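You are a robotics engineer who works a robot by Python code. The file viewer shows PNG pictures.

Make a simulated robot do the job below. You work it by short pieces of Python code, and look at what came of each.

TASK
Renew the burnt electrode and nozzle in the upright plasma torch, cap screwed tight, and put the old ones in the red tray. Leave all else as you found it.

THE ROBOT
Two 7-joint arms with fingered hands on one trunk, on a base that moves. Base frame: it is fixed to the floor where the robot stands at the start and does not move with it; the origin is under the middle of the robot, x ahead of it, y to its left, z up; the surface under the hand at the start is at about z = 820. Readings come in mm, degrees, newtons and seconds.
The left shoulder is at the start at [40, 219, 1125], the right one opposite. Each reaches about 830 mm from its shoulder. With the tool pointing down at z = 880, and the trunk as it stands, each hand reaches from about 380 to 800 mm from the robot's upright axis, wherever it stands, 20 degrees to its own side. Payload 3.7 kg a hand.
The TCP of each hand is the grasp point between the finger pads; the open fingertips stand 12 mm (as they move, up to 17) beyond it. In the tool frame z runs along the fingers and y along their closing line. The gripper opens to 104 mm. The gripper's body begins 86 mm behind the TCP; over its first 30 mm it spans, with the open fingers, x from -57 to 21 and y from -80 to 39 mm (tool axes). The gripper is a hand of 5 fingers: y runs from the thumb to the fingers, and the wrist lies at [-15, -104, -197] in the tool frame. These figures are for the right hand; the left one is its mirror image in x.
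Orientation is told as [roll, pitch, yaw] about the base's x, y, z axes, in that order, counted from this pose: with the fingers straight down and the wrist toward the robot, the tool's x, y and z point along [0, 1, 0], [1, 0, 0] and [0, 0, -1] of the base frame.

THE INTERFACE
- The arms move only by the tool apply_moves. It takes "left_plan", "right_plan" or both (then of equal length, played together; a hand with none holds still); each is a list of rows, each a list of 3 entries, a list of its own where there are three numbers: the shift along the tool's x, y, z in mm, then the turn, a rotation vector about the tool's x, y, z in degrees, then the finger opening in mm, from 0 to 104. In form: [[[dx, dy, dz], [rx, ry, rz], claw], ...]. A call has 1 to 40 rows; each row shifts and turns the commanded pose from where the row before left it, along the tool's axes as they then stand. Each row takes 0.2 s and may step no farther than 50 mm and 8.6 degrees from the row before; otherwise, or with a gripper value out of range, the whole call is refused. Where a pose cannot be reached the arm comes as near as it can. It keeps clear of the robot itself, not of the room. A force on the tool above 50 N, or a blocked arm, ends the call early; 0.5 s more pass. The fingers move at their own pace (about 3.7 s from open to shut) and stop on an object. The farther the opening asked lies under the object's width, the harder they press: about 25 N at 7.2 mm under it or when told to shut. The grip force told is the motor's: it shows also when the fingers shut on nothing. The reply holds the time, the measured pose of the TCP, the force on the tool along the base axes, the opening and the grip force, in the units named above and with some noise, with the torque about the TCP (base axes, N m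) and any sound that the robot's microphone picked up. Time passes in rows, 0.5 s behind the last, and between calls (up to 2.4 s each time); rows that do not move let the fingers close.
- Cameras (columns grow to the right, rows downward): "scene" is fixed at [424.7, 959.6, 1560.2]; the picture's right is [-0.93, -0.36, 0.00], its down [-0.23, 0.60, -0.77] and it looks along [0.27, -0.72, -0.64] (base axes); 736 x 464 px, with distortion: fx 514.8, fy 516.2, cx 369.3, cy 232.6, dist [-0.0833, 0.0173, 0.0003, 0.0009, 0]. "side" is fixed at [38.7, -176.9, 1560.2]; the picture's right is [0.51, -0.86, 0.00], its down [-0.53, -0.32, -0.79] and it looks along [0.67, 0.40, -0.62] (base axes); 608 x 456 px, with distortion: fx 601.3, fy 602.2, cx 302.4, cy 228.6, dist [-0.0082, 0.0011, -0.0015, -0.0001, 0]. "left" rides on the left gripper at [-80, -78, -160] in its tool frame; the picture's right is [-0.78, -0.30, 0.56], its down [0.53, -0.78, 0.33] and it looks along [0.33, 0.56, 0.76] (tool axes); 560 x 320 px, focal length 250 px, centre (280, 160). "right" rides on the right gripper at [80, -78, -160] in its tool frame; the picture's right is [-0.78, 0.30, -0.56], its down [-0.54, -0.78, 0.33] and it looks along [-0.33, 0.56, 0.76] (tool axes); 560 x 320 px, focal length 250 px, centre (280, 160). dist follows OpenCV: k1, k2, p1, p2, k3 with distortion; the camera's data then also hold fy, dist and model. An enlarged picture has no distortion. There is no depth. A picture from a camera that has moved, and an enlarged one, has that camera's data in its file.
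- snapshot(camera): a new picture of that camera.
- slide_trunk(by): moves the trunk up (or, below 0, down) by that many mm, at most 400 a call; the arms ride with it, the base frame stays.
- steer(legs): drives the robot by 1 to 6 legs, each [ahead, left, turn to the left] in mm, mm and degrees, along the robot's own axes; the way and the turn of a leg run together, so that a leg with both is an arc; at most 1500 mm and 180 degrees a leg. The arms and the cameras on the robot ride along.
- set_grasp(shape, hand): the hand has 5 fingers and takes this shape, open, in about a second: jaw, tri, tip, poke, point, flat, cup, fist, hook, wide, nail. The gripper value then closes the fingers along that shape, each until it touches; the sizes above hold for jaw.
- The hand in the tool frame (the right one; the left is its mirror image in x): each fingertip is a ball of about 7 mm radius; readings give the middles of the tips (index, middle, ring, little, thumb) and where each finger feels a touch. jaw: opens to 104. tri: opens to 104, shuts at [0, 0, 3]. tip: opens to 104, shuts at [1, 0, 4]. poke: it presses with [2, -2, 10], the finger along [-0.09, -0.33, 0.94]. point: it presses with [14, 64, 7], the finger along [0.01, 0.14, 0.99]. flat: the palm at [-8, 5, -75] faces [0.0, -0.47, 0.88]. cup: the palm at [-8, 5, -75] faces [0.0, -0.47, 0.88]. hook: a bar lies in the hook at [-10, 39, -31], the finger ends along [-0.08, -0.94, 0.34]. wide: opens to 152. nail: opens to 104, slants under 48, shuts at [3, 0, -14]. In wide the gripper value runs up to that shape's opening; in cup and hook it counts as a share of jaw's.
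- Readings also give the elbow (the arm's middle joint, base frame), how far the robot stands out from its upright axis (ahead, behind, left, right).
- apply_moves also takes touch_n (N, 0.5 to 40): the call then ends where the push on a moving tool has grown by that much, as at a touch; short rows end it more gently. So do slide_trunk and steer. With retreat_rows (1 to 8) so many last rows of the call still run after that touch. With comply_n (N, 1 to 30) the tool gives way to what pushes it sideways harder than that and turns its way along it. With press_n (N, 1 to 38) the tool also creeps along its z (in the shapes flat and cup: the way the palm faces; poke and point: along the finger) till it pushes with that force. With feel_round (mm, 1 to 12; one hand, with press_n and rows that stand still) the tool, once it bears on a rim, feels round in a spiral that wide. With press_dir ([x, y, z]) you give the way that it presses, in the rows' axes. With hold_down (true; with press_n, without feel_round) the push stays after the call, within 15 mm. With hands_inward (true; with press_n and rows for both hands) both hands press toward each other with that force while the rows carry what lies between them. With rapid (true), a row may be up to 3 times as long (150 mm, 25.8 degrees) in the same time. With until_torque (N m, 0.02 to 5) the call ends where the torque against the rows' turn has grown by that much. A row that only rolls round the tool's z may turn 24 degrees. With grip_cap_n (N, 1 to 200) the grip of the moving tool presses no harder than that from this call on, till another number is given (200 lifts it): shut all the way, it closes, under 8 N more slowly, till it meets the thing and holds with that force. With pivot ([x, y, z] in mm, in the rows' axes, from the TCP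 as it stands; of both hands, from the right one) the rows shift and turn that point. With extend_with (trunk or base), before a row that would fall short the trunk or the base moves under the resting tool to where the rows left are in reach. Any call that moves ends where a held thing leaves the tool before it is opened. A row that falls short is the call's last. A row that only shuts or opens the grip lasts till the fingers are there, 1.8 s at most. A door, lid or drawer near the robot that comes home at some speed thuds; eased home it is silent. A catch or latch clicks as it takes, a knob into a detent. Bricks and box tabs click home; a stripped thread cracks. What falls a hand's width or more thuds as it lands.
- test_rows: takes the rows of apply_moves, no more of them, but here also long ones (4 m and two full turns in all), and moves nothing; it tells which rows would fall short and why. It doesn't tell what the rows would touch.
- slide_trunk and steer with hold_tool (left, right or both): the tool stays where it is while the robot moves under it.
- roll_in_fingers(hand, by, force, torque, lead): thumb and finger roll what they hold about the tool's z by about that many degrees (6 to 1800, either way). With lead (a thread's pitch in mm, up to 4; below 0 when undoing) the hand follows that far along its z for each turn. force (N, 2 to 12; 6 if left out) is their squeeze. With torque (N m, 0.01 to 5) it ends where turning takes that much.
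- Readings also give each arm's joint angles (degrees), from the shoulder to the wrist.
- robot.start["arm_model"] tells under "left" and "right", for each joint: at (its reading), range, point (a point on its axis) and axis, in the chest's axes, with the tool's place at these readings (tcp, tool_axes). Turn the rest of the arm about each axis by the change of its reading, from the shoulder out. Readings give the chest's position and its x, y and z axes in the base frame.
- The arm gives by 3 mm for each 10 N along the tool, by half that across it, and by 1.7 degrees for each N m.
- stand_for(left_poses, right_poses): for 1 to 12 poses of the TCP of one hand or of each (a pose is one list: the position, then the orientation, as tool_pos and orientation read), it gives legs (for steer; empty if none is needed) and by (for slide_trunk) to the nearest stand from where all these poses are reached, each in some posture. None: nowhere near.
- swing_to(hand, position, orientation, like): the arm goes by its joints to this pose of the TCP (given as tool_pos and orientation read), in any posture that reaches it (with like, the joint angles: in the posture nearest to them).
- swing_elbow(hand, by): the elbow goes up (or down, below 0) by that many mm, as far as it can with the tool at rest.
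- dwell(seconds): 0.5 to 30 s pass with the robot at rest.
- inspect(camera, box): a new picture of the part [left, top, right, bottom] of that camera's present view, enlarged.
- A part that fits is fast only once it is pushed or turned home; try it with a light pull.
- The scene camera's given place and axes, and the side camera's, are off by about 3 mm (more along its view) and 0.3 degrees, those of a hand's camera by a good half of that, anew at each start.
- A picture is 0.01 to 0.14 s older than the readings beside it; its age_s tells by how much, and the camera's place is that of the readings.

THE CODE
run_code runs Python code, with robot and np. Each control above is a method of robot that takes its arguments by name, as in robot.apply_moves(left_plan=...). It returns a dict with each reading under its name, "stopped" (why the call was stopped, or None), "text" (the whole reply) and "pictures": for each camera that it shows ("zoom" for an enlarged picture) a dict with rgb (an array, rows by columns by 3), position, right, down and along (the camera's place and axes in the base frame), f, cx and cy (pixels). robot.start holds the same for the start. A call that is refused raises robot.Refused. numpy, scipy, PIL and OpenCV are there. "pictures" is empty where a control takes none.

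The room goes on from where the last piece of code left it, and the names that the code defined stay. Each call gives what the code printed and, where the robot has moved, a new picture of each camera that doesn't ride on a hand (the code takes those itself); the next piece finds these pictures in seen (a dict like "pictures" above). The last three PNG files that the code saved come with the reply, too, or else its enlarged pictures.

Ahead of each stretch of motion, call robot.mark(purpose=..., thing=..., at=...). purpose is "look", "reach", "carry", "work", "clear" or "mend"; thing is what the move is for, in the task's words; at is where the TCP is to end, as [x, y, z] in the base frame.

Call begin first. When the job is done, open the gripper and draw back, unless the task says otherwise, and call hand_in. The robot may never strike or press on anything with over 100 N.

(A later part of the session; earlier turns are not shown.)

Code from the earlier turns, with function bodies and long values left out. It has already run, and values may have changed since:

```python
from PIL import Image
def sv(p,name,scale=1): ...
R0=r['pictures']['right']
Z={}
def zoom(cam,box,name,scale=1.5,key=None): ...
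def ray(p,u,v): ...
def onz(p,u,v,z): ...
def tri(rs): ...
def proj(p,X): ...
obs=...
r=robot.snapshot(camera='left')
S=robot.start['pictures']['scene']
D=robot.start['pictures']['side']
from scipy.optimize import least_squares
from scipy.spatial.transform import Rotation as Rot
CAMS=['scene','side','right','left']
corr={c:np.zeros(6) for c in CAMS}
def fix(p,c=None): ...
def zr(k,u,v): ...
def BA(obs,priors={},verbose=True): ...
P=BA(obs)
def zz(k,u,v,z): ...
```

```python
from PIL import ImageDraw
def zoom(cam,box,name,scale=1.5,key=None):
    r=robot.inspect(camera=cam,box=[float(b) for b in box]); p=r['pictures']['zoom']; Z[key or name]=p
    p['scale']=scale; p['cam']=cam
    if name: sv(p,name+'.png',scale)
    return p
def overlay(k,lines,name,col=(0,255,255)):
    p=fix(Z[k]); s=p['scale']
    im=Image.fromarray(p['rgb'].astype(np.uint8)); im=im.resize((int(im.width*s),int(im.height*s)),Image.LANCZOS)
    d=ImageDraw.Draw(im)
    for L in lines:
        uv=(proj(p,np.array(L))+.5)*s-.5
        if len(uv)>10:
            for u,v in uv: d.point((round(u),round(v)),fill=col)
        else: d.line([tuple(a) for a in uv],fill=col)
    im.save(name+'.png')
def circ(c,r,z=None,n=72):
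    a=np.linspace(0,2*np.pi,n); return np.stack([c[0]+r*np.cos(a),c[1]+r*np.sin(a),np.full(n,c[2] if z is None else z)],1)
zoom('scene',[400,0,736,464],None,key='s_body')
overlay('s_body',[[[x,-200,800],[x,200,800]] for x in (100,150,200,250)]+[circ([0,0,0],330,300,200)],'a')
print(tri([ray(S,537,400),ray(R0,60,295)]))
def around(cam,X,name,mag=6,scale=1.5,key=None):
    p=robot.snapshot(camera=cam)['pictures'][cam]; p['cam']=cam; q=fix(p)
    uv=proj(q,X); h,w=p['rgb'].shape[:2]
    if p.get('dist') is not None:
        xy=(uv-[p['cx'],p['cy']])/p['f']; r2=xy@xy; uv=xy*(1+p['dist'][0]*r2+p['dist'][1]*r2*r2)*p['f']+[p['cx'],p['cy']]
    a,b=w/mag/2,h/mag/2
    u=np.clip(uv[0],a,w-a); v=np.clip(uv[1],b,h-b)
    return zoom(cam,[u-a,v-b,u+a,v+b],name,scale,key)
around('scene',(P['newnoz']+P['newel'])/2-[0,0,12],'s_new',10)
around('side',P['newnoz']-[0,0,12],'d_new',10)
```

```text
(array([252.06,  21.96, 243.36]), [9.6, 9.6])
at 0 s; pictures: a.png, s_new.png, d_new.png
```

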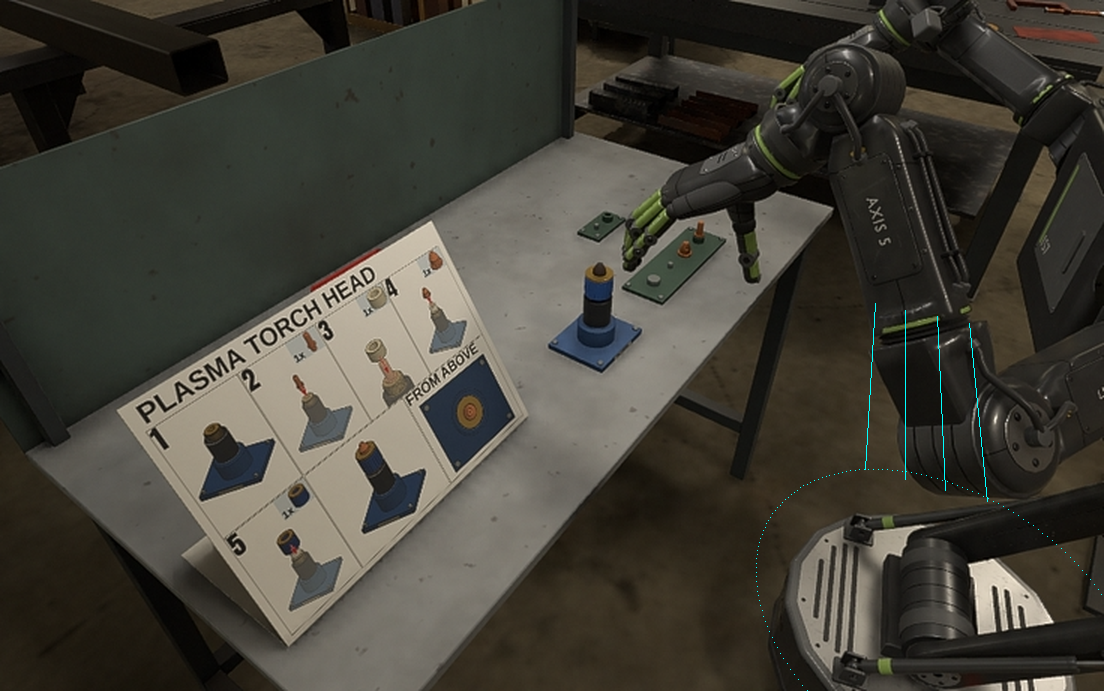

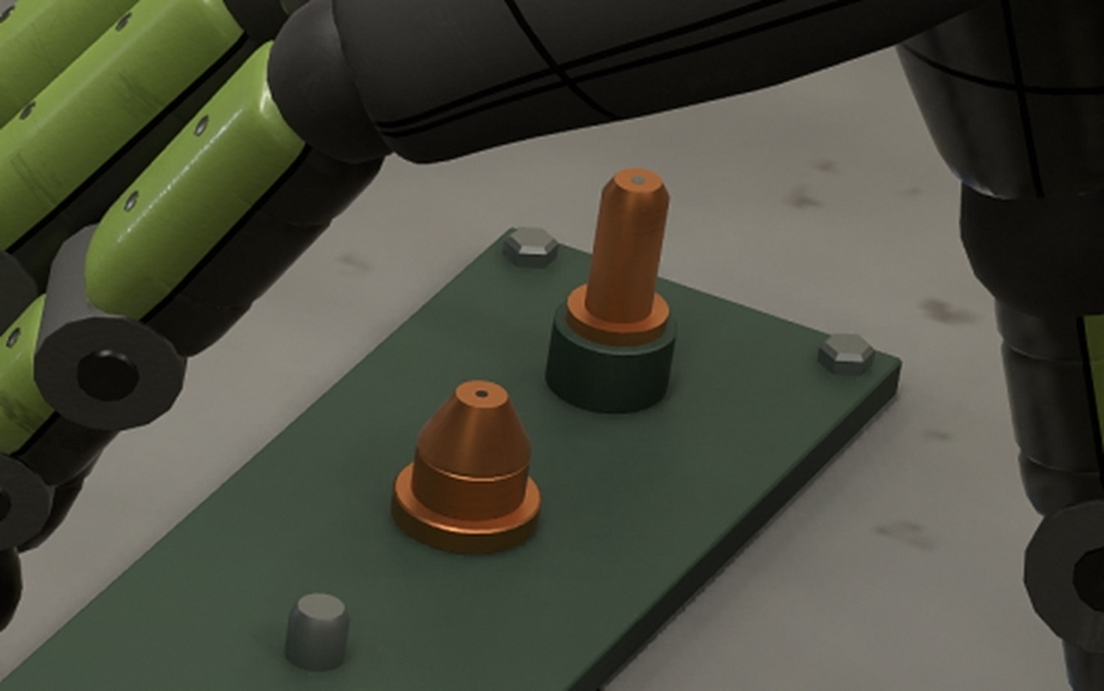

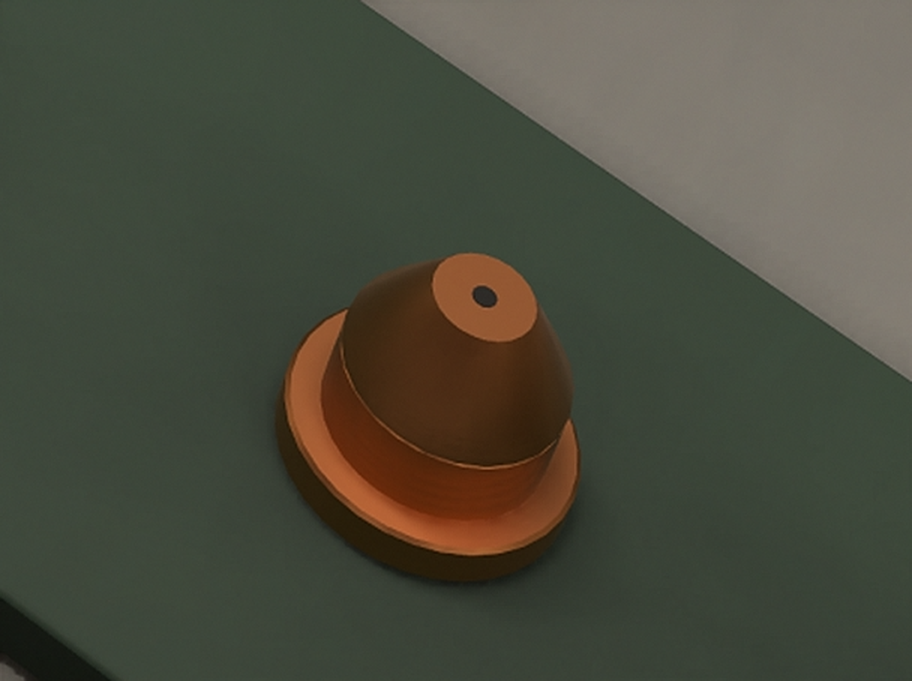

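```python
def rz(k,ax,pts,z0):
    f=lambda x:[np.linalg.norm(zz(k,u,v,x[1])[:2]-ax[:2])-x[0] for u,v in pts]
    s=least_squares(f,[10,z0]); return s.x,np.abs(s.fun).max().round(2)
ax=tri([zr('s_new',482,394),zr('d_new',484,296)]);print(ax);ax=ax[0]
print('top',rz('d_new',ax,[(432,287),(537,308),(498,342),(470,253)],848))
print('cone base',rz('d_new',ax,[(341,345),(400,440),(487,467),(560,435),(350,385)],835))
print('flange top',rz('d_new',ax,[(285,395),(466,555),(579,465),(340,495),(550,525)],828))
print('flange bot',rz('d_new',ax,[(276,425),(462,581),(340,532),(540,555)],828))
print('cyl bot',rz('d_new',ax,[(321,400),(465,520),(370,485),(535,492)],828))
ax=tri([zr('s_new',638,180),zr('d_pl',1020,857),zr('r_pl',778,443)]);print(ax);ax=ax[0]
print('el top',rz('s_new',ax,[(614,180),(661,181),(638,192),(638,168)],864))
print('el shaft bot',rz('s_new',ax,[(586,303),(620,323),(654,308)],838))
print('el collar top',rz('s_new',ax,[(568,303),(618,332),(669,309)],838))
print('el collar bot',rz('s_new',ax,[(567,316),(617,343),(667,321)],838))
print('socket bot',rz('s_new',ax,[(546,375),(608,409),(670,380)],824))
print('peg top',rz('d_pl',P['ringPeg'],[(459,594),(498,598),(481,613),(477,580)],832))
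print('peg bot',rz('d_pl',P['ringPeg'],[(445,620),(473,645),(495,630)],822))
print('cpeg top',rz('d_pl',P['capPeg'],[(187,420),(288,430),(243,466),(233,384)],832))
print('cpeg bot',rz('d_pl',P['capPeg'],[(177,447),(238,497),(289,460)],822))
T=P['noz_top']
print('cap top',rz('l_torch',T,[(403,150),(608,105),(535,55),(480,204)],946))
print('cap top',rz('d_torch',T,[(406,97),(564,103),(484,153)],946))
print('cap bot',rz('d_torch',T,[(400,195),(478,247),(555,203)],912))
print('cap bot',rz('s_torch',T,[(450,222),(527,268),(604,226)],912))
print('body top',rz('s_torch',T,[(446,243),(525,289),(603,249)],912))
print('noz cone base',rz('s_torch',T,[(496,104),(533,126),(570,107)],950))
print('cap hole',rz('s_torch',T,[(494,117),(533,139),(571,119)],946))
print((P['bA']+P['bB']+P['bC']+P['bD'])/4)
```

```text
(array([ 589.89, -202.9 ,  847.59]), [0.01, 0.01])
top (array([  4.57, 847.45]), np.float64(0.08))
cone base (array([ 10.11, 836.08]), np.float64(0.12))
flange top (array([ 12.99, 827.07]), np.float64(0.31))
flange bot (array([ 13.11, 822.89]), np.float64(0.21))
cyl bot (array([ 10.12, 827.69]), np.float64(0.16))
(array([ 575.59, -256.09,  864.59]), [0.15, 0.18, 0.26])
el top (array([  4.23, 864.62]), np.float64(0.06))
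el shaft bot (array([  6.14, 838.69]), np.float64(0.51))
el collar top (array([  9.09, 838.53]), np.float64(0.24))
el collar bot (array([  9.04, 836.22]), np.float64(0.26))
socket bot (array([ 11.29, 823.7 ]), np.float64(0.34))
peg top (array([  4.05, 832.03]), np.float64(0.2))
peg bot (array([  5.13, 822.22]), np.float64(0.09))
cpeg top (array([ 10.88, 832.27]), np.float64(0.28))
cpeg bot (array([ 12.16, 823.22]), np.float64(0.18))
cap top (array([ 20.97, 945.77]), np.float64(0.14))
cap top (array([ 21.16, 945.81]), np.float64(0.02))
cap bot (array([ 21.37, 911.52]), np.float64(0.21))
cap bot (array([ 21.53, 911.55]), np.float64(0.43))
body top (array([ 22.06, 904.71]), np.float64(0.06))
noz cone base (array([ 10.1 , 950.87]), np.float64(0.19))
cap hole (array([ 10.55, 946.93]), np.float64(0.25))
[669.02  88.61 828.7 ]
at 0 s; pictures: none, as the robot has not moved
```

```python
R0m=np.array([[0,1,0],[1,0,0],[0,0,-1.]]).T
def Rof(o): return Rot.from_euler('xyz',o,degrees=True).as_matrix()@R0m
def Oof(R): return Rot.from_matrix(R@R0m.T).as_euler('xyz',degrees=True)
AM=robot.start['arm_model']['right']
def fk(q):
    R=np.eye(3);t=np.zeros(3);pts=[]
    for i in range(7):
        p=np.array(AM['point'][i]);a=np.array(AM['axis'][i]);a=a/np.linalg.norm(a)
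        pts.append(R@p+t)
        Ri=Rot.from_rotvec(a*np.radians(q[i]-AM['at'][i])).as_matrix()
        t=t+R@(p-Ri@p);R=R@Ri
    return R@np.array(AM['tcp'])+t,R@np.array(AM['tool_axes']).T,pts
lo,hi=np.array(AM['range']).T
def ik(p,R,q0,w=0.02):
    def f(q):
        a,b,_=fk(q); return np.r_[a-p,3*np.degrees(Rot.from_matrix(b@R.T).as_rotvec()),w*(q-q0)]
    s=least_squares(f,np.clip(q0,lo+2.1,hi-2.1),bounds=(lo+2,hi-2),max_nfev=40)
    return s.x,np.linalg.norm(s.fun[:6])
nv=np.array([np.cos(np.radians(-15.2)),np.sin(np.radians(-15.2))]);tv=np.array([-nv[1],nv[0]])
def nt(n,t,z): return np.r_[n*nv+t*tv,z]
def tont(p): return np.array([p[:2]@nv,p[:2]@tv,p[2]])
def rel(st,p,o):
    Rz=Rot.from_euler('z',st[2],degrees=True).as_matrix()
    return Rz.T@(np.array(p)-[st[0],st[1],0]),Rz.T@Rof(o)
CH=np.array(robot.start['chest position'])
for (n,t,h) in [(170,330,0),(170,330,10),(190,350,5),(170,380,15)]:
    st=[*nt(n,t,0)[:2],h]; print('stand',np.array(st))
    Rz=Rot.from_euler('z',st[2],degrees=True).as_matrix()
    q=np.array(AM['at'])
    for nm,p,o in [('torch%d'%y,[669,88,930],[0,0,y]) for y in (0,-30,-50,0,30,60,90,120,150,60,0)]+[('cap',[620,-91,845],[0,0,0]),('el',[575,-256,850],[0,0,0]),('t',[669,88,1000],[0,0,0]),('tray',nt(992,355,845),[0,-30,10]),('tray',nt(992,355,845),[0,-20,10])]:
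        pp,RR=rel(st,p,o); q,e=ik(pp-CH,RR,q)
        pts=fk(q)[2]
        print(' ',nm,round(e,1),q.round(0),'elb',tont(Rz@(pts[3]+CH)+[st[0],st[1],0]).round(0),'wr',tont(Rz@(pts[5]+CH)+[st[0],st[1],0]).round(0))
```

```text
stand [250.58 273.88   0.  ]
  torch0 0.0 [  86.   58.  -85.  134. -126.   83. -103.] elb [ 511.  -74. 1115.] wr [ 526.  218. 1127.]
  torch-30 0.0 [  86.   47.  -86.  131. -126.  107.  -72.] elb [ 548.  -19. 1113.] wr [ 518.  272. 1127.]
  torch-50 0.0 [  94.   39.  -94.  125. -116.  113.  -49.] elb [ 563.   17. 1141.] wr [ 528.  308. 1127.]
  torch0 0.1 [  99.   58.  -99.  134. -125.   78.  -99.] elb [ 510.  -74. 1150.] wr [ 526.  218. 1127.]
  torch30 0.1 [ 100.   66. -101.  130. -111.   56. -139.] elb [ 480. -106. 1146.] wr [ 560.  176. 1127.]
  torch60 25.3 [ 135.   55. -145.  126.  -91.   27. -170.] elb [ 476.  -76. 1250.] wr [ 577.  169. 1124.]
  torch90 85.6 [ 133.   49. -145.  131. -108.   24. -170.] elb [ 491.  -52. 1260.] wr [ 550.  193. 1110.]
  torch120 141.5 [ 131.   41. -145.  134. -125.   24. -170.] elb [ 509.  -13. 1275.] wr [ 523.  221. 1098.]
  torch150 193.3 [ 134.   26. -145.  139. -134.   28. -170.] elb [ 514.   64. 1315.] wr [ 478.  259. 1098.]
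  torch60 25.3 [ 135.   55. -145.  126.  -91.   27. -170.] elb [ 476.  -76. 1250.] wr [ 577.  169. 1124.]
  torch0 0.0 [ 127.   50. -133.  134. -122.   61.  -87.] elb [ 501.  -49. 1245.] wr [ 526.  218. 1127.]
  cap 0.0 [ 116.   97. -133.  131. -132.   51. -131.] elb [ 334. -181. 1102.] wr [ 525.   33. 1042.]
  el 6.9 [  29.  115.  -67.  113.  -91.   13. -170.] elb [ 297. -170. 1230.] wr [ 522. -128. 1046.]
  t 0.0 [  83.   55.  -66.  132. -116.   96. -110.] elb [ 520.  -62. 1111.] wr [ 526.  218. 1197.]
  tray 0.1 [  73.   17.  -87.   31. -124.   10. -151.] elb [ 572.  137. 1039.] wr [827. 261. 964.]
  tray 7.3 [  79.   12. -102.   24.  -91.   17. -170.] elb [ 577.  164. 1065.] wr [839. 274. 992.]
stand [250.58 273.88  10.  ]
  torch0 0.8 [  87.   73.  -87.  142. -126.   84. -100.] elb [ 526.  -75. 1122.] wr [ 527.  219. 1128.]
  torch-30 0.0 [  91.   60.  -91.  139. -123.  107.  -66.] elb [ 572.  -16. 1128.] wr [ 518.  272. 1127.]
  torch-50 0.0 [  98.   52.  -99.  134. -112.  113.  -43.] elb [ 590.   22. 1154.] wr [ 528.  308. 1127.]
  torch0 0.8 [ 100.   73. -101.  142. -125.   81.  -97.] elb [ 526.  -74. 1142.] wr [ 527.  219. 1128.]
  torch30 0.0 [ 101.   83. -101.  137. -113.   59. -139.] elb [ 487. -109. 1133.] wr [ 560.  176. 1127.]
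  torch60 24.2 [ 140.   76. -145.  132.  -96.   44. -170.] elb [ 491.  -99. 1182.] wr [ 583.  175. 1128.]
  torch90 88.6 [ 137.   65. -145.  137. -106.   40. -170.] elb [ 521.  -60. 1220.] wr [ 554.  214. 1120.]
  torch120 146.9 [ 134.   52. -145.  141. -119.   40. -170.] elb [ 547.   -3. 1256.] wr [ 517.  249. 1108.]
  torch150 199.9 [ 132.   32. -145.  142. -124.   40. -170.] elb [ 562.   99. 1298.] wr [ 485.  295. 1094.]
  torch60 24.2 [ 140.   76. -145.  132.  -95.   44. -170.] elb [ 491.  -99. 1182.] wr [ 583.  175. 1128.]
  torch0 0.8 [ 132.   67. -136.  142. -124.   70.  -90.] elb [ 522.  -64. 1206.] wr [ 527.  219. 1128.]
  cap 0.0 [ 108.  118. -123.  136. -130.   55. -141.] elb [ 311. -165. 1073.] wr [ 525.   33. 1042.]
  el 12.1 [  36.  126.  -86.  116.  -90.    3. -170.] elb [ 325. -136. 1264.] wr [ 519. -121. 1045.]
  t 0.1 [  -9.  145.    9.  140. -104.   37.  -86.] elb [ 430.   11. 1381.] wr [ 526.  218. 1197.]
  tray 95.2 [ -64.  145.   24.   78. -162.   16.  -59.] elb [ 597.   95. 1226.] wr [ 786.  237. 1052.]
  tray 91.1 [ -64.  145.   23.   77. -162.   12.  -58.] elb [ 597.   94. 1225.] wr [ 790.  231. 1052.]
stand [275.12 287.94   5.  ]
  torch0 4.8 [  88.   70.  -87.  142. -124.   83. -102.] elb [ 522.  -73. 1122.] wr [ 533.  220. 1129.]
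  torch-30 0.0 [  88.   57.  -87.  141. -124.  108.  -67.] elb [ 569.  -16. 1120.] wr [ 518.  272. 1127.]
  torch-50 0.0 [  98.   49.  -98.  135. -112.  113.  -43.] elb [ 590.   22. 1154.] wr [ 528.  308. 1127.]
  torch0 4.8 [ 100.   70. -100.  142. -124.   80.  -99.] elb [ 522.  -73. 1145.] wr [ 533.  220. 1129.]
  torch30 0.1 [ 104.   80. -105.  138. -112.   57. -140.] elb [ 480. -106. 1139.] wr [ 560.  176. 1127.]
  torch60 25.8 [ 139.   72. -145.  134.  -95.   40. -170.] elb [ 486.  -92. 1199.] wr [ 581.  176. 1127.]
  torch90 88.7 [ 136.   61. -145.  138. -107.   37. -170.] elb [ 516.  -53. 1234.] wr [ 554.  215. 1119.]
  torch120 145.3 [ 134.   47. -145.  142. -119.   37. -170.] elb [ 544.    8. 1270.] wr [ 521.  252. 1108.]
  torch150 196.9 [ 133.   25. -145.  142. -124.   36. -170.] elb [ 556.  117. 1314.] wr [ 491.  301. 1095.]
  torch60 25.8 [ 139.   72. -145.  134.  -95.   40. -170.] elb [ 486.  -92. 1199.] wr [ 581.  176. 1127.]
  torch0 4.8 [ 131.   64. -135.  142. -123.   68.  -91.] elb [ 517.  -60. 1215.] wr [ 533.  220. 1129.]
  cap 0.0 [ 109.  115. -124.  136. -129.   53. -143.] elb [ 304. -156. 1077.] wr [ 525.   33. 1042.]
  el 14.8 [  28.  124.  -79.  116.  -90.    1. -170.] elb [ 330. -124. 1270.] wr [ 518. -117. 1044.]
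  t 0.0 [  84.   68.  -65.  141. -112.   95. -107.] elb [ 530.  -65. 1121.] wr [ 526.  218. 1197.]
  tray 0.0 [  66.   35.  -75.   56. -153.   19. -130.] elb [ 596.   90. 1020.] wr [827. 261. 964.]
  tray 0.0 [  71.   31.  -77.   49. -126.   27. -153.] elb [ 606.  112. 1041.] wr [849. 271. 995.]
stand [263.68 322.13  15.  ]
  torch0 17.3 [  96.   94.  -94.  142. -117.   76. -114.] elb [ 474.  -65. 1124.] wr [ 553.  218. 1135.]
  torch-30 16.5 [  99.   78.  -97.  142. -119.  102.  -74.] elb [ 542.  -12. 1136.] wr [ 542.  281. 1134.]
  torch-50 2.2 [ 100.   71. -100.  142. -115.  113.  -49.] elb [ 568.   18. 1143.] wr [ 531.  309. 1128.]
  torch0 17.3 [ 105.   94. -102.  142. -117.   77. -114.] elb [ 475.  -64. 1121.] wr [ 553.  218. 1135.]
  torch30 0.0 [ 105.  103. -103.  140. -106.   60. -154.] elb [ 428.  -86. 1107.] wr [ 560.  176. 1127.]
  torch60 0.1 [ -11.  145.  -31.  129. -142.  -24. -122.] elb [ 467.   78. 1372.] wr [ 610.  156. 1127.]
  torch90 0.0 [ -19.  145.  -25.  117. -160.  -44. -127.] elb [ 498.   98. 1360.] wr [ 664.  164. 1127.]
  torch120 27.0 [ -29.  145.  -22.  107. -162.  -62. -149.] elb [ 531.  119. 1340.] wr [ 706.  165. 1109.]
  torch150 72.6 [ -37.  145.  -20.  100. -162.  -74. -170.] elb [ 556.  133. 1319.] wr [ 735.  163. 1088.]
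  torch60 0.0 [ -11.  145.  -31.  129. -142.  -24. -122.] elb [ 467.   79. 1372.] wr [ 610.  156. 1127.]
  torch0 17.3 [  -7.  140.  -17.  142. -128.   28.  -77.] elb [ 462.   55. 1361.] wr [ 553.  218. 1135.]
  cap 0.0 [  35.  126.  -84.  132. -162.   15.  -92.] elb [ 367.  -69. 1267.] wr [ 525.   33. 1042.]
  el 0.0 [  37.  129.  -98.  102. -162.  -19.  -99.] elb [ 348.  -70. 1271.] wr [ 525. -138. 1047.]
  t 9.3 [   9.  145.  -16.  142.  -96.   29. -104.] elb [ 392.   39. 1382.] wr [ 540.  219. 1203.]
  tray 60.5 [ -64.  145.   14.   74. -162.   16.  -51.] elb [ 616.  180. 1224.] wr [ 812.  289. 1034.]
  tray 48.6 [ -64.  145.   12.   72. -162.    9.  -51.] elb [ 616.  179. 1223.] wr [ 820.  280. 1038.]
at 0 s; pictures: none, as the robot has not moved
```

```python
def rows_from(p0,Ra,seq):
    rows=[];p=np.array(p0,float);R=Ra
    for q,Rq,g in seq:
        rows.append([[float(v) for v in R.T@(np.array(q)-p)],[float(v) for v in np.degrees(Rot.from_matrix(R.T@Rq).as_rotvec())],float(g)])
        p=np.array(q,float);R=Rq
    return rows
last=robot.start
for (n,t,h,Y,tr) in [(170,330,0,-15,[0,-35,10]),(175,290,-3,-15,[0,-35,10]),(165,300,0,-15,[0,-40,10]),(200,320,-10,-15,[0,-35,10])]:
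    st=[*nt(n,t,0)[:2],h]; print('stand',np.array(st))
    way=[([669,88,1020],[0,0,-40]),([669,88,930],[0,0,-40]),([669,88,930],[0,0,0]),([669,88,930],[0,0,30]),([669,88,930],[0,0,40]),([669,88,930],[0,0,50]),([669,88,930],[0,0,-15]),([669,88,1000],[0,0,Y]),
     ([620,-91,920],[0,0,Y]),([620,-91,840],[0,0,Y]),([620,-91,920],[0,0,Y]),([669,88,1000],[0,0,Y]),(nt(960,345,930),tr),(nt(992,355,845),tr),(nt(960,345,930),tr),([669,88,1000],[0,0,Y]),
     ([575,-256,920],[0,0,Y]),([575,-256,850],[0,0,Y]),([590,-203,900],[0,0,Y]),([590,-203,836],[0,0,Y])]
    seq=[(*rel(st,p,o),60) for p,o in way]
    r=robot.test_rows(right_plan=rows_from(last['right_tool_pos'],Rof(last['right_orientation']),seq))
    print(r['text'])
print(r)
```

```text
stand [250.58 273.88   0.  ]
every row is in reach
right fingertips at the last pose, as now bent (base frame): [[396.0, -487.0, 835.0], [393.0, -504.0, 834.0], [388.0, -520.0, 838.0], [383.0, -534.0, 857.0], [282.0, -463.0, 836.0]]
stand [244.91 233.97  -3.  ]
every row is in reach
right fingertips at the last pose, as now bent (base frame): [[425.0, -426.0, 835.0], [422.0, -442.0, 834.0], [419.0, -459.0, 838.0], [414.0, -473.0, 857.0], [309.0, -407.0, 836.0]]
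stand [237.88 246.24   0.  ]
right hand would fall short: row 13, 14, 16 (row 13: joint 5 at its end (1 is at the shoulder); short by 37.0 mm and 5.0 degrees; another posture of the arm reaches the last pose; with extend_with the robot looks for a place from which the rows are in reach)
right fingertips at the last pose, as now bent (base frame): [[409.0, -460.0, 835.0], [406.0, -476.0, 834.0], [401.0, -493.0, 838.0], [395.0, -507.0, 857.0], [294.0, -435.0, 836.0]]
stand [276.9  256.37 -10.  ]
every row is in reach
right fingertips at the last pose, as now bent (base frame): [[446.0, -398.0, 835.0], [445.0, -415.0, 834.0], [444.0, -432.0, 838.0], [440.0, -447.0, 857.0], [329.0, -394.0, 836.0]]
{'stopped': None, 'text': 'every row is in reach\nright fingertips at the last pose, as now bent (base frame): [[446.0, -398.0, 835.0], [445.0, -415.0, 834.0], [444.0, -432.0, 838.0], [440.0, -447.0, 857.0], [329.0, -394.0, 836.0]]', 'every row is in reach': '', 'right fingertips at the last pose, as now bent (base frame)': [[446.0, -398.0, 835.0], [445.0, -415.0, 834.0], [444.0, -432.0, 838.0], [440.0, -447.0, 857.0], [329.0, -394.0, 836.0]], 'pictures': {}}
at 0 s; pictures: scene, side
```

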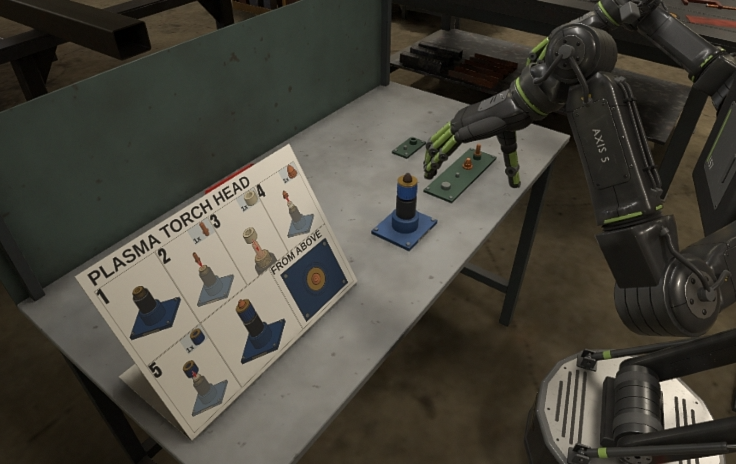

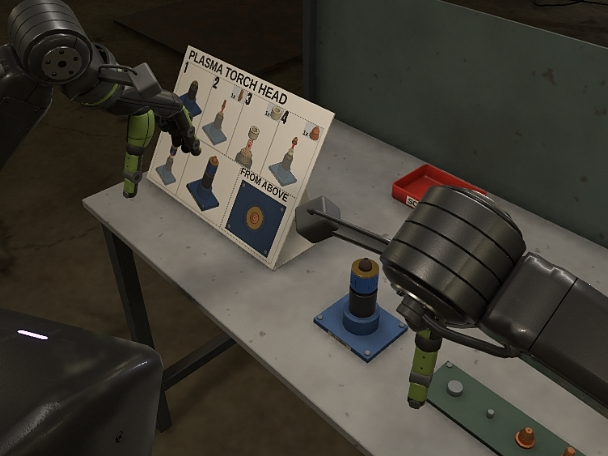

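```python
LOG=[]
def show(r,full=False):
    global last
    last=r; LOG.append({k:v for k,v in r.items() if k!='pictures'})
    if full: print(r['text']); return r
    for l in r['text'].split('\n'):
        if l.startswith(('left_','trunk travel','stands out','chest axes','right_shape','robot x','chest pos')): continue
        print(l.replace('right_',''),end=' | ')
    print('\n stopped:',r['stopped'])
    return r
robot.mark(purpose='reach',thing='cap of the plasma torch',at=[660,103,1133])
show(robot.steer(legs=[[246,252,-5]]),True)
show(robot.set_grasp(shape='tri',hand='right'))
r=robot.snapshot(camera='right'); sv(r['pictures']['right'],'a.png',2)
r=robot.snapshot(camera='left'); sv(r['pictures']['left'],'b.png',2)
```

```text
time: 2.7
left_tool_pos: [791.1, 510.1, 1142.2]
left_orientation: [-0.1, 0.2, -5.1]
left_wrist_force: [-0.5, -0.1, -0.1]
left_torque: [-0.04, -0.01, 0.01]
left_finger_gap: 103.5
left_grip_force: 0.0
left_shape: jaw
left_fingertips: [[-5.8, 58.1, 2.5], [11.0, 59.1, 3.9], [28.1, 59.5, -0.1], [43.8, 57.3, -18.9], [-0.6, -58.7, 2.0]]
left_joint angles: [87.7, 52.5, -42.7, 97.5, 68.5, -106.1, 32.3]
left_elbow: [546.0, 680.1, 1132.8]
right_tool_pos: [663.0, 103.5, 1134.1]
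right_orientation: [0.0, 0.2, -5.1]
right_wrist_force: [0.1, -0.4, -0.1]
right_torque: [0.0, 0.01, -0.02]
right_finger_gap: 103.7
right_grip_force: 0.1
right_shape: jaw
right_fingertips: [[5.4, 57.8, 3.0], [-11.1, 59.2, 4.0], [-28.2, 59.0, 0.0], [-43.5, 57.2, -18.8], [-0.4, -59.1, 2.3]]
right_joint angles: [110.4, 36.0, -69.7, 117.0, -97.4, 105.2, -102.4]
right_elbow: [512.6, -171.2, 1225.4]
trunk travel left (down, up): [-362.0, 109.0]
robot x, y, heading: [254.8, 241.7, -5.2]
stands out: [583.0, 366.0, 542.0, 460.0]
chest position: [263.7, 243.3, 1124.2]
chest axes: [[0.9961, -0.0884, -0.0025], [0.0884, 0.9961, -0.0013], [0.0026, 0.0011, 1.0]]
time: 3.6 | tool_pos: [662.0, 104.1, 1134.0] | orientation: [0.0, 0.1, -5.1] | wrist_force: [-0.8, 0.0, -0.4] | torque: [0.01, 0.03, -0.03] | finger_gap: 101.9 | grip_force: 0.1 | fingertips: [[8.8, 57.8, 2.9], [-8.5, 58.8, 3.7], [-26.2, -7.5, -49.4], [-37.1, -9.3, -55.3], [-0.4, -59.1, 2.3]] | joint angles: [110.5, 36.1, -69.6, 117.1, -97.4, 105.2, -102.3] | elbow: [512.6, -171.2, 1225.4] | 
 stopped: None
at 4 s; pictures: scene, side, a.png, b.png
```

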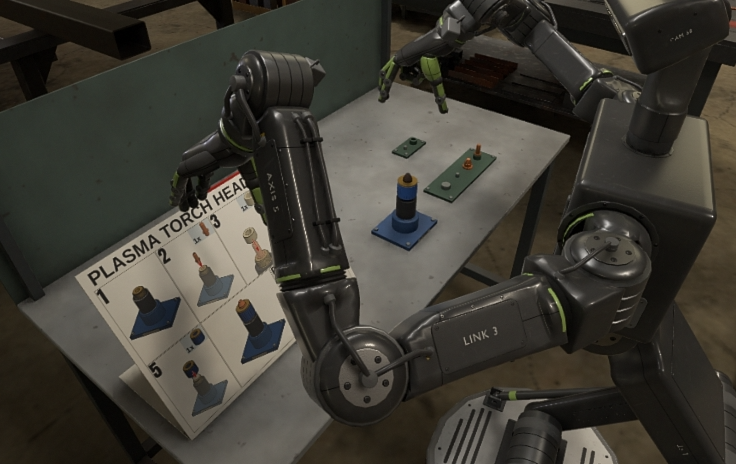

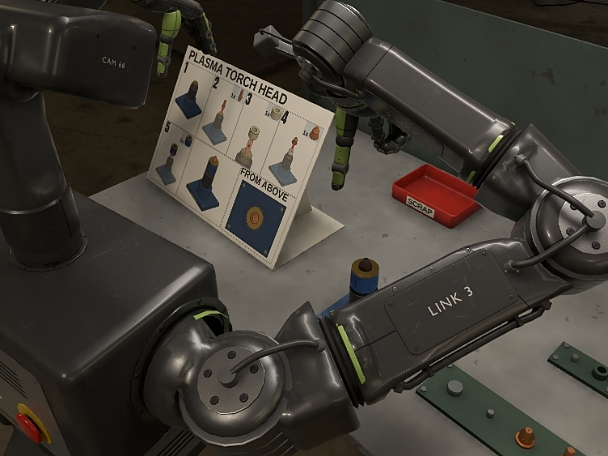

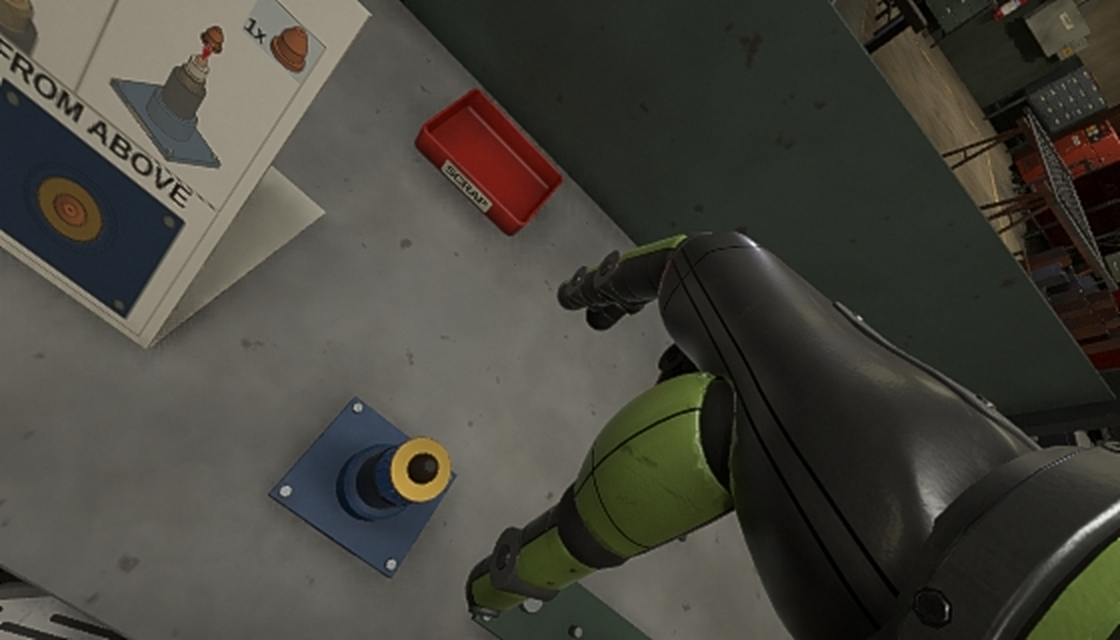

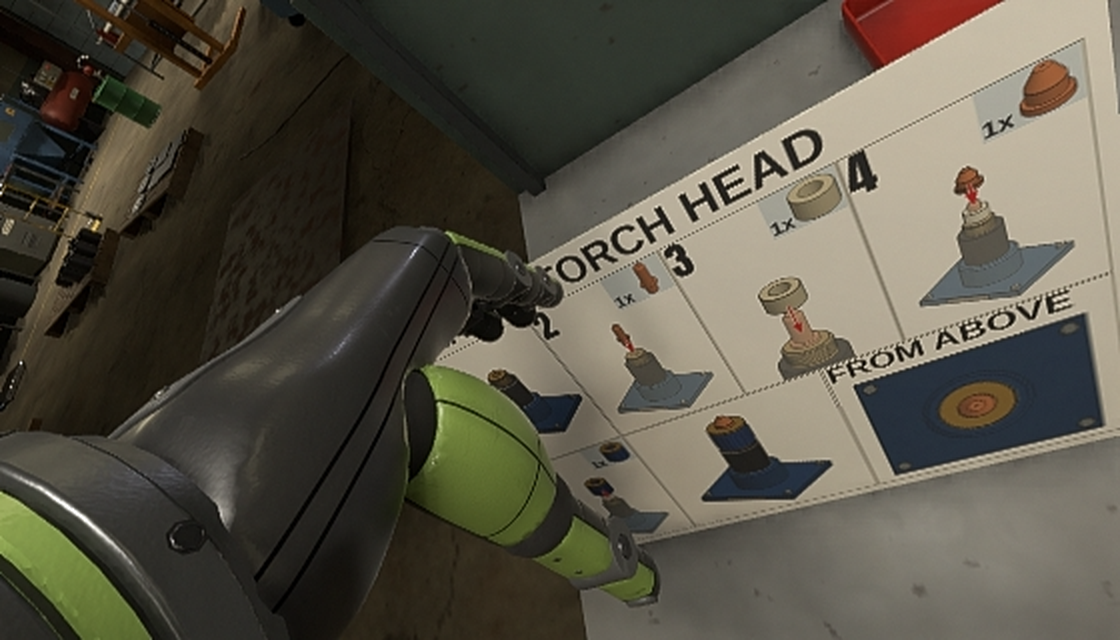

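```python
for i in range(5):
    r=robot.snapshot(camera='right'); p=r['pictures']['right']; print(p['position'],p['along']*100,p['right']*100)
print(r['text'],r.keys())
zoom('right',[125,190,245,295],'r_t2',2)
zoom('right',[195,35,295,125],'r_tray2',2)
zoom('side',[380,150,500,240],'d_tray2',1.5)
```

```text
[ 591.6  190.4 1294.5] [ 52.3  -38.3  -76.14] [ 22.8  -79.79  55.81]
[ 591.6  190.4 1294.5] [ 52.3  -38.3  -76.14] [ 22.8  -79.79  55.81]
[ 591.6  190.4 1294.5] [ 52.3  -38.3  -76.14] [ 22.8  -79.79  55.81]
[ 591.6  190.4 1294.5] [ 52.3  -38.3  -76.14] [ 22.8  -79.79  55.81]
[ 591.6  190.4 1294.5] [ 52.3  -38.3  -76.14] [ 22.8  -79.79  55.81]
taken dict_keys(['stopped', 'text', 'taken', 'pictures'])
at 4 s; pictures: r_t2.png, r_tray2.png, d_tray2.png
```

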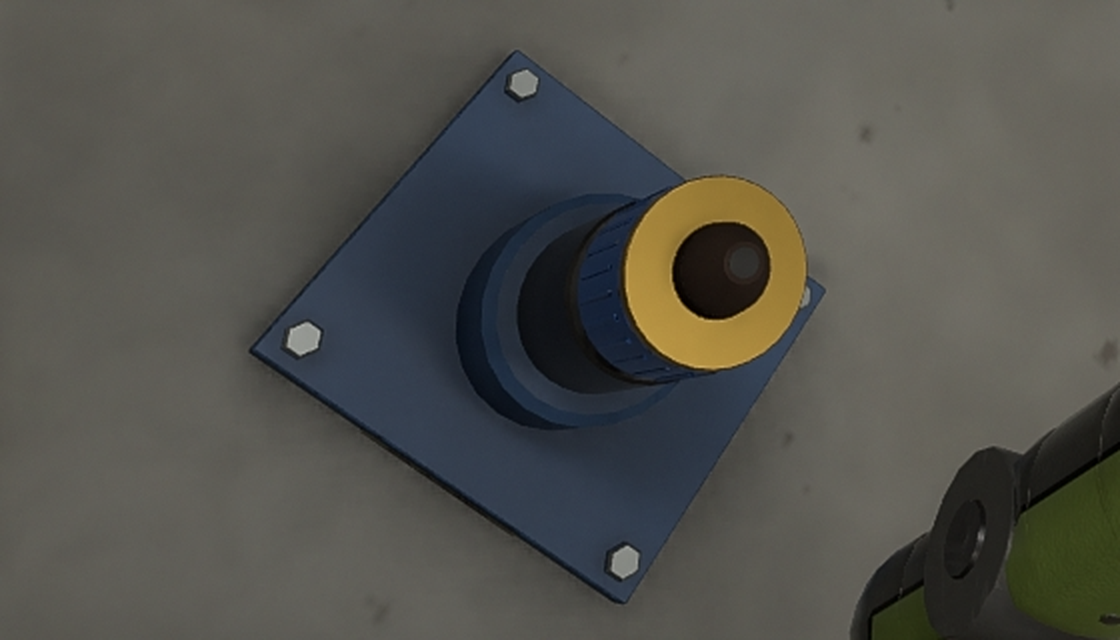

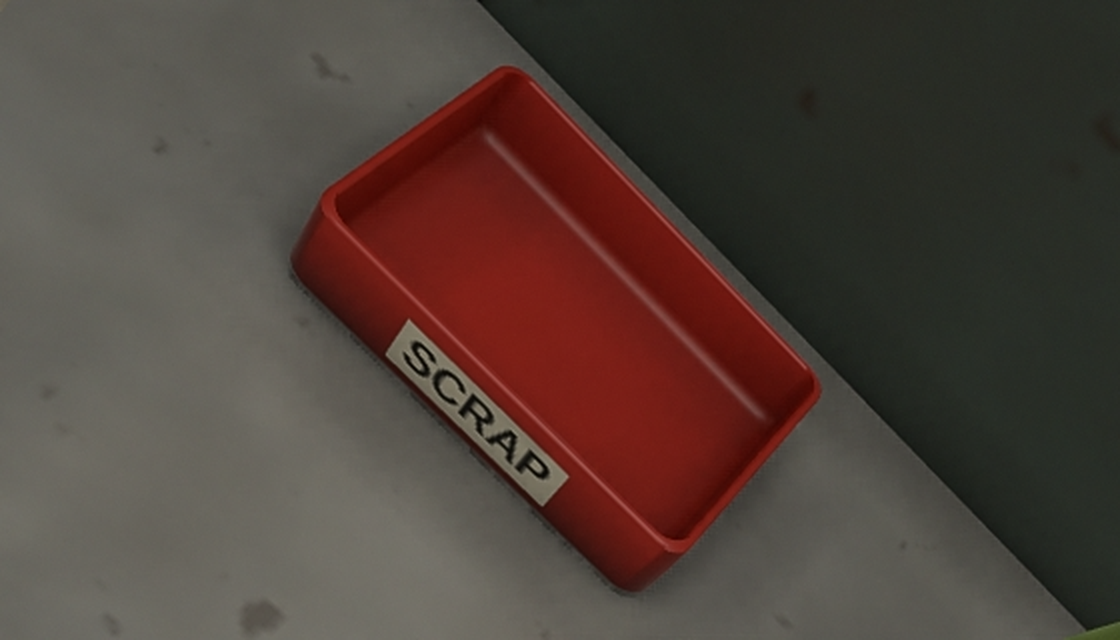

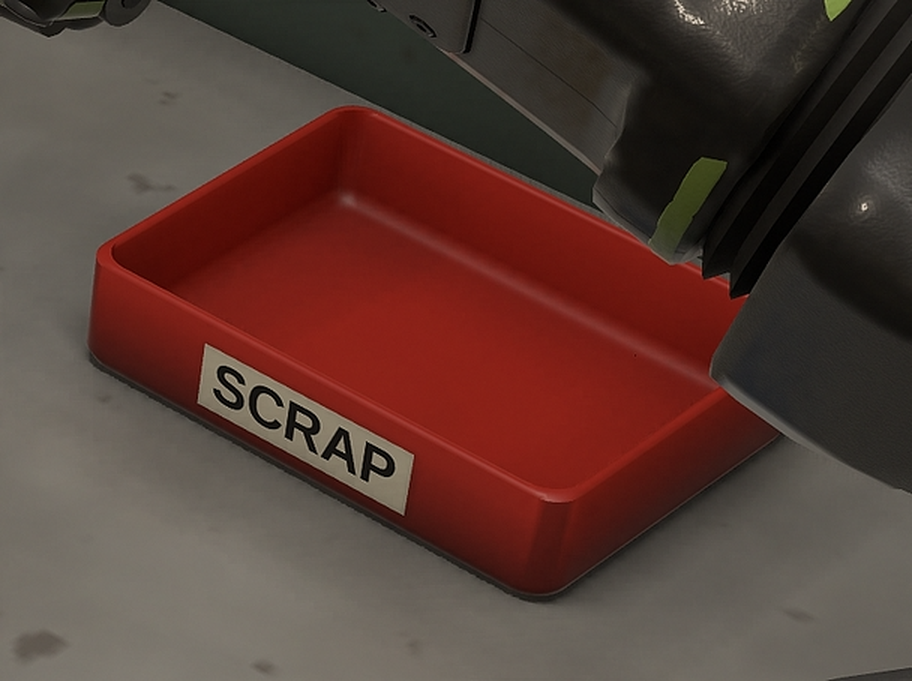

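```python
obs['noz_top'].append(('r_t2',743,262)); obs['bA'].append(('r_t2',304,339)); obs['bB'].append(('r_t2',624,561)); obs['bD'].append(('r_t2',524,83))
obs.pop('captop')
obs['lab1']+=[('r_tray2',409,320),('d_tray2',205,344)]
obs['lab2']+=[('r_tray2',385,354),('d_tray2',198,403)]
obs['lab3']+=[('r_tray2',569,476),('d_tray2',413,455)]
obs['lab4']+=[('r_tray2',543,507),('d_tray2',404,516)]
P=BA(obs)
for a,b in [((327,200),(103,250)),((509,70),(350,109)),((817,387),None),((675,546),(555,497))]:
    print('tray corner',tont(zz('r_tray2',*a,847)), tont(tri([zr('r_tray2',*a),zr('d_tray2',*b)])[0]) if b else '')
def campose():
    p=robot.snapshot(camera='right')['pictures']['right']
    R=np.stack([p['right'],p['down'],p['along']],1);U,_,Vt=np.linalg.svd(R);return np.array(p['position']),U@Vt
for (c,Rc),rd in [(campose(),last),((R0['position'],np.stack([R0['right'],R0['down'],R0['along']],1)),robot.start)]:
    Rt=Rof(rd['right_orientation']); print(Rt.T@(c-rd['right_tool_pos']),(Rt.T@Rc).T.round(4).tolist())
T=P['noz_top']
for y0 in (-45,-55,-65,-75):
    seq=[([T[0],T[1],1000],Rof([0,0,y0*.7]),60),([T[0],T[1],933],Rof([0,0,y0]),60)]+[([T[0],T[1],933],Rof([0,0,y]),60) for y in (-20,0,20,30,40,50,60,70,80,90)]
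    print(y0,robot.test_rows(right_plan=rows_from(last['right_tool_pos'],Rof(last['right_orientation']),seq))['text'].split('\n')[0])
```

```text
{'scene': array([ 0.84, -2.45,  5.94, -0.12,  0.23,  0.11]), 'side': array([-0.68,  3.26, -2.78, -0.03,  0.11,  0.08]), 'right': array([-0.53, -0.86,  0.57,  0.02,  0.26,  0.22]), 'left': array([-0.63,  0.35, -1.72, -0.07,  0.08,  0.13])} 15.88313838334706
noz_top [666.86  87.91 965.17] [0.07, 0.08, 0.27, 0.36, 0.12]
bA [640.01 149.27 832.39] [0.24, 0.15, 0.23, 0.1, 0.24]
bB [612.47  48.96 832.28] [0.11, 0.22, 0.18, 0.14, 0.21]
bC [693.84  26.9  832.  ] [0.15, 0.16, 0.25]
capPeg [618.22 -90.54 835.76] [0.16, 0.11, 0.11]
ringPeg [ 602.33 -148.52  835.54] [0.09, 0.17, 0.24]
newnoz [ 587.52 -201.32  851.1 ] [0.02, 0.04, 0.05]
newel [ 573.03 -254.38  867.85] [0.15, 0.19, 0.28]
pA [657.37 -67.79 829.47] [0.1, 0.17, 0.27]
pB [595.48 -50.99 829.57] [0.13, 0.13]
pC [ 595.51 -294.19  828.56] [0.08, 0.08]
pD [ 533.72 -277.09  828.83] [0.05, 0.05]
sp [ 766.83 -230.19  835.42] [0.14, 0.14]
bD [721.45 126.88 831.76] [0.05, 0.12, 0.16]
lab1 [1018.25  157.01  844.56] [0.32, 0.2, 0.14, 0.11]
lab2 [1019.27  157.21  823.87] [0.02, 0.18, 0.27, 0.07]
lab3 [998.96  89.59 844.59] [0.08, 0.19, 0.25, 0.22]
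lab4 [998.74  89.51 824.74] [0.34, 0.18, 0.34, 0.07]
tray corner [952.12 462.2  847.  ] [948.72 461.09 850.91]
tray corner [1061.41  460.87  847.  ] [1061.66  460.77  847.42]
tray corner [1060.91  304.91  847.  ] 
tray corner [949.4  306.99 847.  ] [944.41 307.48 851.48]
[  79.7   -78.07 -160.36] [[-0.7745, 0.2971, -0.5586], [-0.5366, -0.776, 0.3313], [-0.335, 0.5563, 0.7604]]
[  80.48  -78.48 -159.82] [[-0.7756, 0.2954, -0.5577], [-0.5346, -0.7773, 0.3317], [-0.3354, 0.5554, 0.7609]]
-45 right hand would fall short: row 9, 10, 11, 12 (row 9: joint 7 at its end (1 is at the shoulder); short by 1.0 mm and 6.0 degrees; another posture of the arm reaches the last pose; with extend_with the robot looks for a place from which the rows are in reach)
-55 right hand would fall short: row 9, 10, 11, 12 (row 9: joint 7 at its end (1 is at the shoulder); short by 1.0 mm and 6.0 degrees; another posture of the arm reaches the last pose; with extend_with the robot looks for a place from which the rows are in reach)
-65 right hand would fall short: row 9, 10, 11, 12 (row 9: joint 7 at its end (1 is at the shoulder); short by 2.0 mm and 6.0 degrees; another posture of the arm reaches the last pose; with extend_with the robot looks for a place from which the rows are in reach)
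-75 right hand would fall short: row 9, 10, 11, 12 (row 9: joint 7 at its end (1 is at the shoulder); short by 1.0 mm and 6.0 degrees; another posture of the arm reaches the last pose; with extend_with the robot looks for a place from which the rows are in reach)
at 4 s; pictures: scene, side
```

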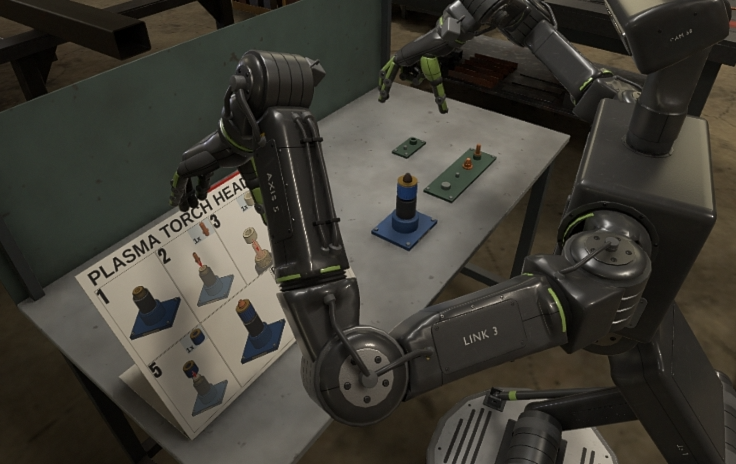

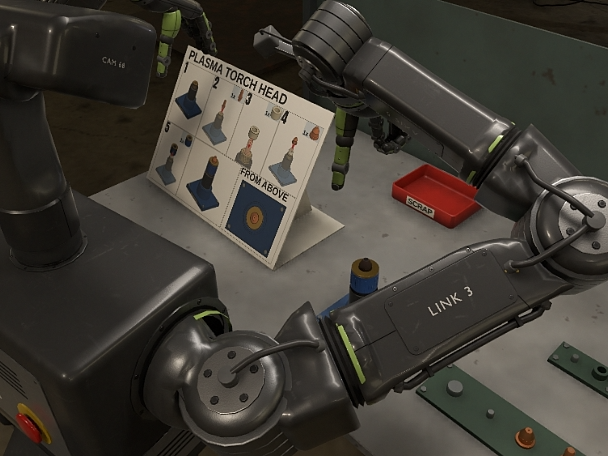

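```python
from scipy.spatial.transform import Slerp
Cp=np.array([80.1,-78.2,-160.1]); CR=np.array([[-0.7755,0.2960,-0.5578],[-0.5350,-0.7770,0.3316],[-0.3353,0.5556,0.7608]]).T
U,_,Vt=np.linalg.svd(CR);CR=U@Vt
def pose():
    c,Rc=campose(); Rt=Rc@CR.T; return c-Rt@Cp,Rt
GAP=104
def path(way,vmax=40,wmax=8,blend=35,start=None,nmin=2):
    """way: list of (pos,ori,gap); rounded corners, eased speed"""
    p0,Ra=start or pose()
    ps=np.array([p0]+[w[0] for w in way],float); Rs=Rot.from_matrix([Ra]+[Rof(w[1]) if np.shape(w[1])==(3,) else w[1] for w in way]); gs=np.array([GAP]+[w[2] for w in way],float)
    L=[max(np.linalg.norm(ps[i+1]-ps[i]),np.degrees((Rs[i].inv()*Rs[i+1]).magnitude())*vmax/wmax,1e-3) for i in range(len(way))]
    s=np.r_[0,np.cumsum(L)]; sl=Slerp(s,Rs)
    lin=lambda u:np.array([np.interp(u,s,ps[:,j]) for j in range(3)])
    def at(u):
        for i in range(1,len(s)-1):
            b=min(blend,L[i-1]/2,L[i]/2)
            if abs(u-s[i])<b:
                k=(u-s[i]+b)/(2*b); return (1-k)**2*lin(s[i]-b)+2*k*(1-k)*ps[i]+k*k*lin(s[i]+b)
        return lin(u)
    n=nmin
    while True:
        v=np.minimum(1,np.minimum(np.arange(1,n+1),np.arange(n,0,-1))/2.5)
        if v.sum()*vmax>=s[-1]: break
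        n+=1
    us=np.minimum(np.cumsum(v)/v.sum()*s[-1],s[-1])
    return rows_from(p0,Ra,[(at(u),sl(u).as_matrix(),np.interp(u,s,gs)) for u in us])
def play(rows,**kw):
    global GAP
    r=robot.apply_moves(right_plan=rows,**kw); GAP=rows[-1][2]; show(r)
    p,R=pose(); print(' pose',p,Oof(R)); return r
def go(way,vmax=40,wmax=8,blend=35,hold=0,nmin=2,**kw):
    rows=path(way,vmax,wmax,blend,nmin=nmin); rows+=[[[0,0,0],[0,0,0],rows[-1][2]]]*hold
    return play(rows,**kw)
def still(g,n=1,**kw): return play([[[0,0,0],[0,0,0],g]]*n,**kw)
def mark(pu,th,at): robot.mark(purpose=pu,thing=th,at=[float(a) for a in at])
mark('reach','cap',[T[0],T[1],985])
go([([T[0],T[1],985],[0,0,-55],64)],wmax=8.3)
around('right',[T[0],T[1],900],'r_t3',2.2,2)
around('right',[T[0],T[1],950],'r_t3b',5,2)
overlay('r_t3b',[circ(T,4.5),circ(T,21,T[2]-16.6)],'r_t3b')
```

```text
time: 6.3 | tool_pos: [666.4, 88.3, 986.6] | orientation: [-0.3, 0.0, -55.1] | wrist_force: [-0.5, -0.3, -0.9] | torque: [-0.01, -0.01, -0.03] | finger_gap: 64.7 | grip_force: 0.0 | fingertips: [[9.1, 39.0, 3.7], [-8.4, 38.7, 3.9], [-25.2, -7.1, -55.0], [-35.3, -7.9, -62.1], [0.4, -40.2, 2.6]] | joint angles: [119.4, 23.4, -109.3, 117.9, -93.3, 100.1, -41.8] | elbow: [531.4, -110.3, 1263.0] | right joints allow a turn about the tool's z of: [250.0, -100.0] | 
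 stopped: None
 pose [668.48  87.79 987.19] [ -0.15   0.02 -54.99]
at 6 s; pictures: scene, side, r_t3.png, r_t3b.png
```

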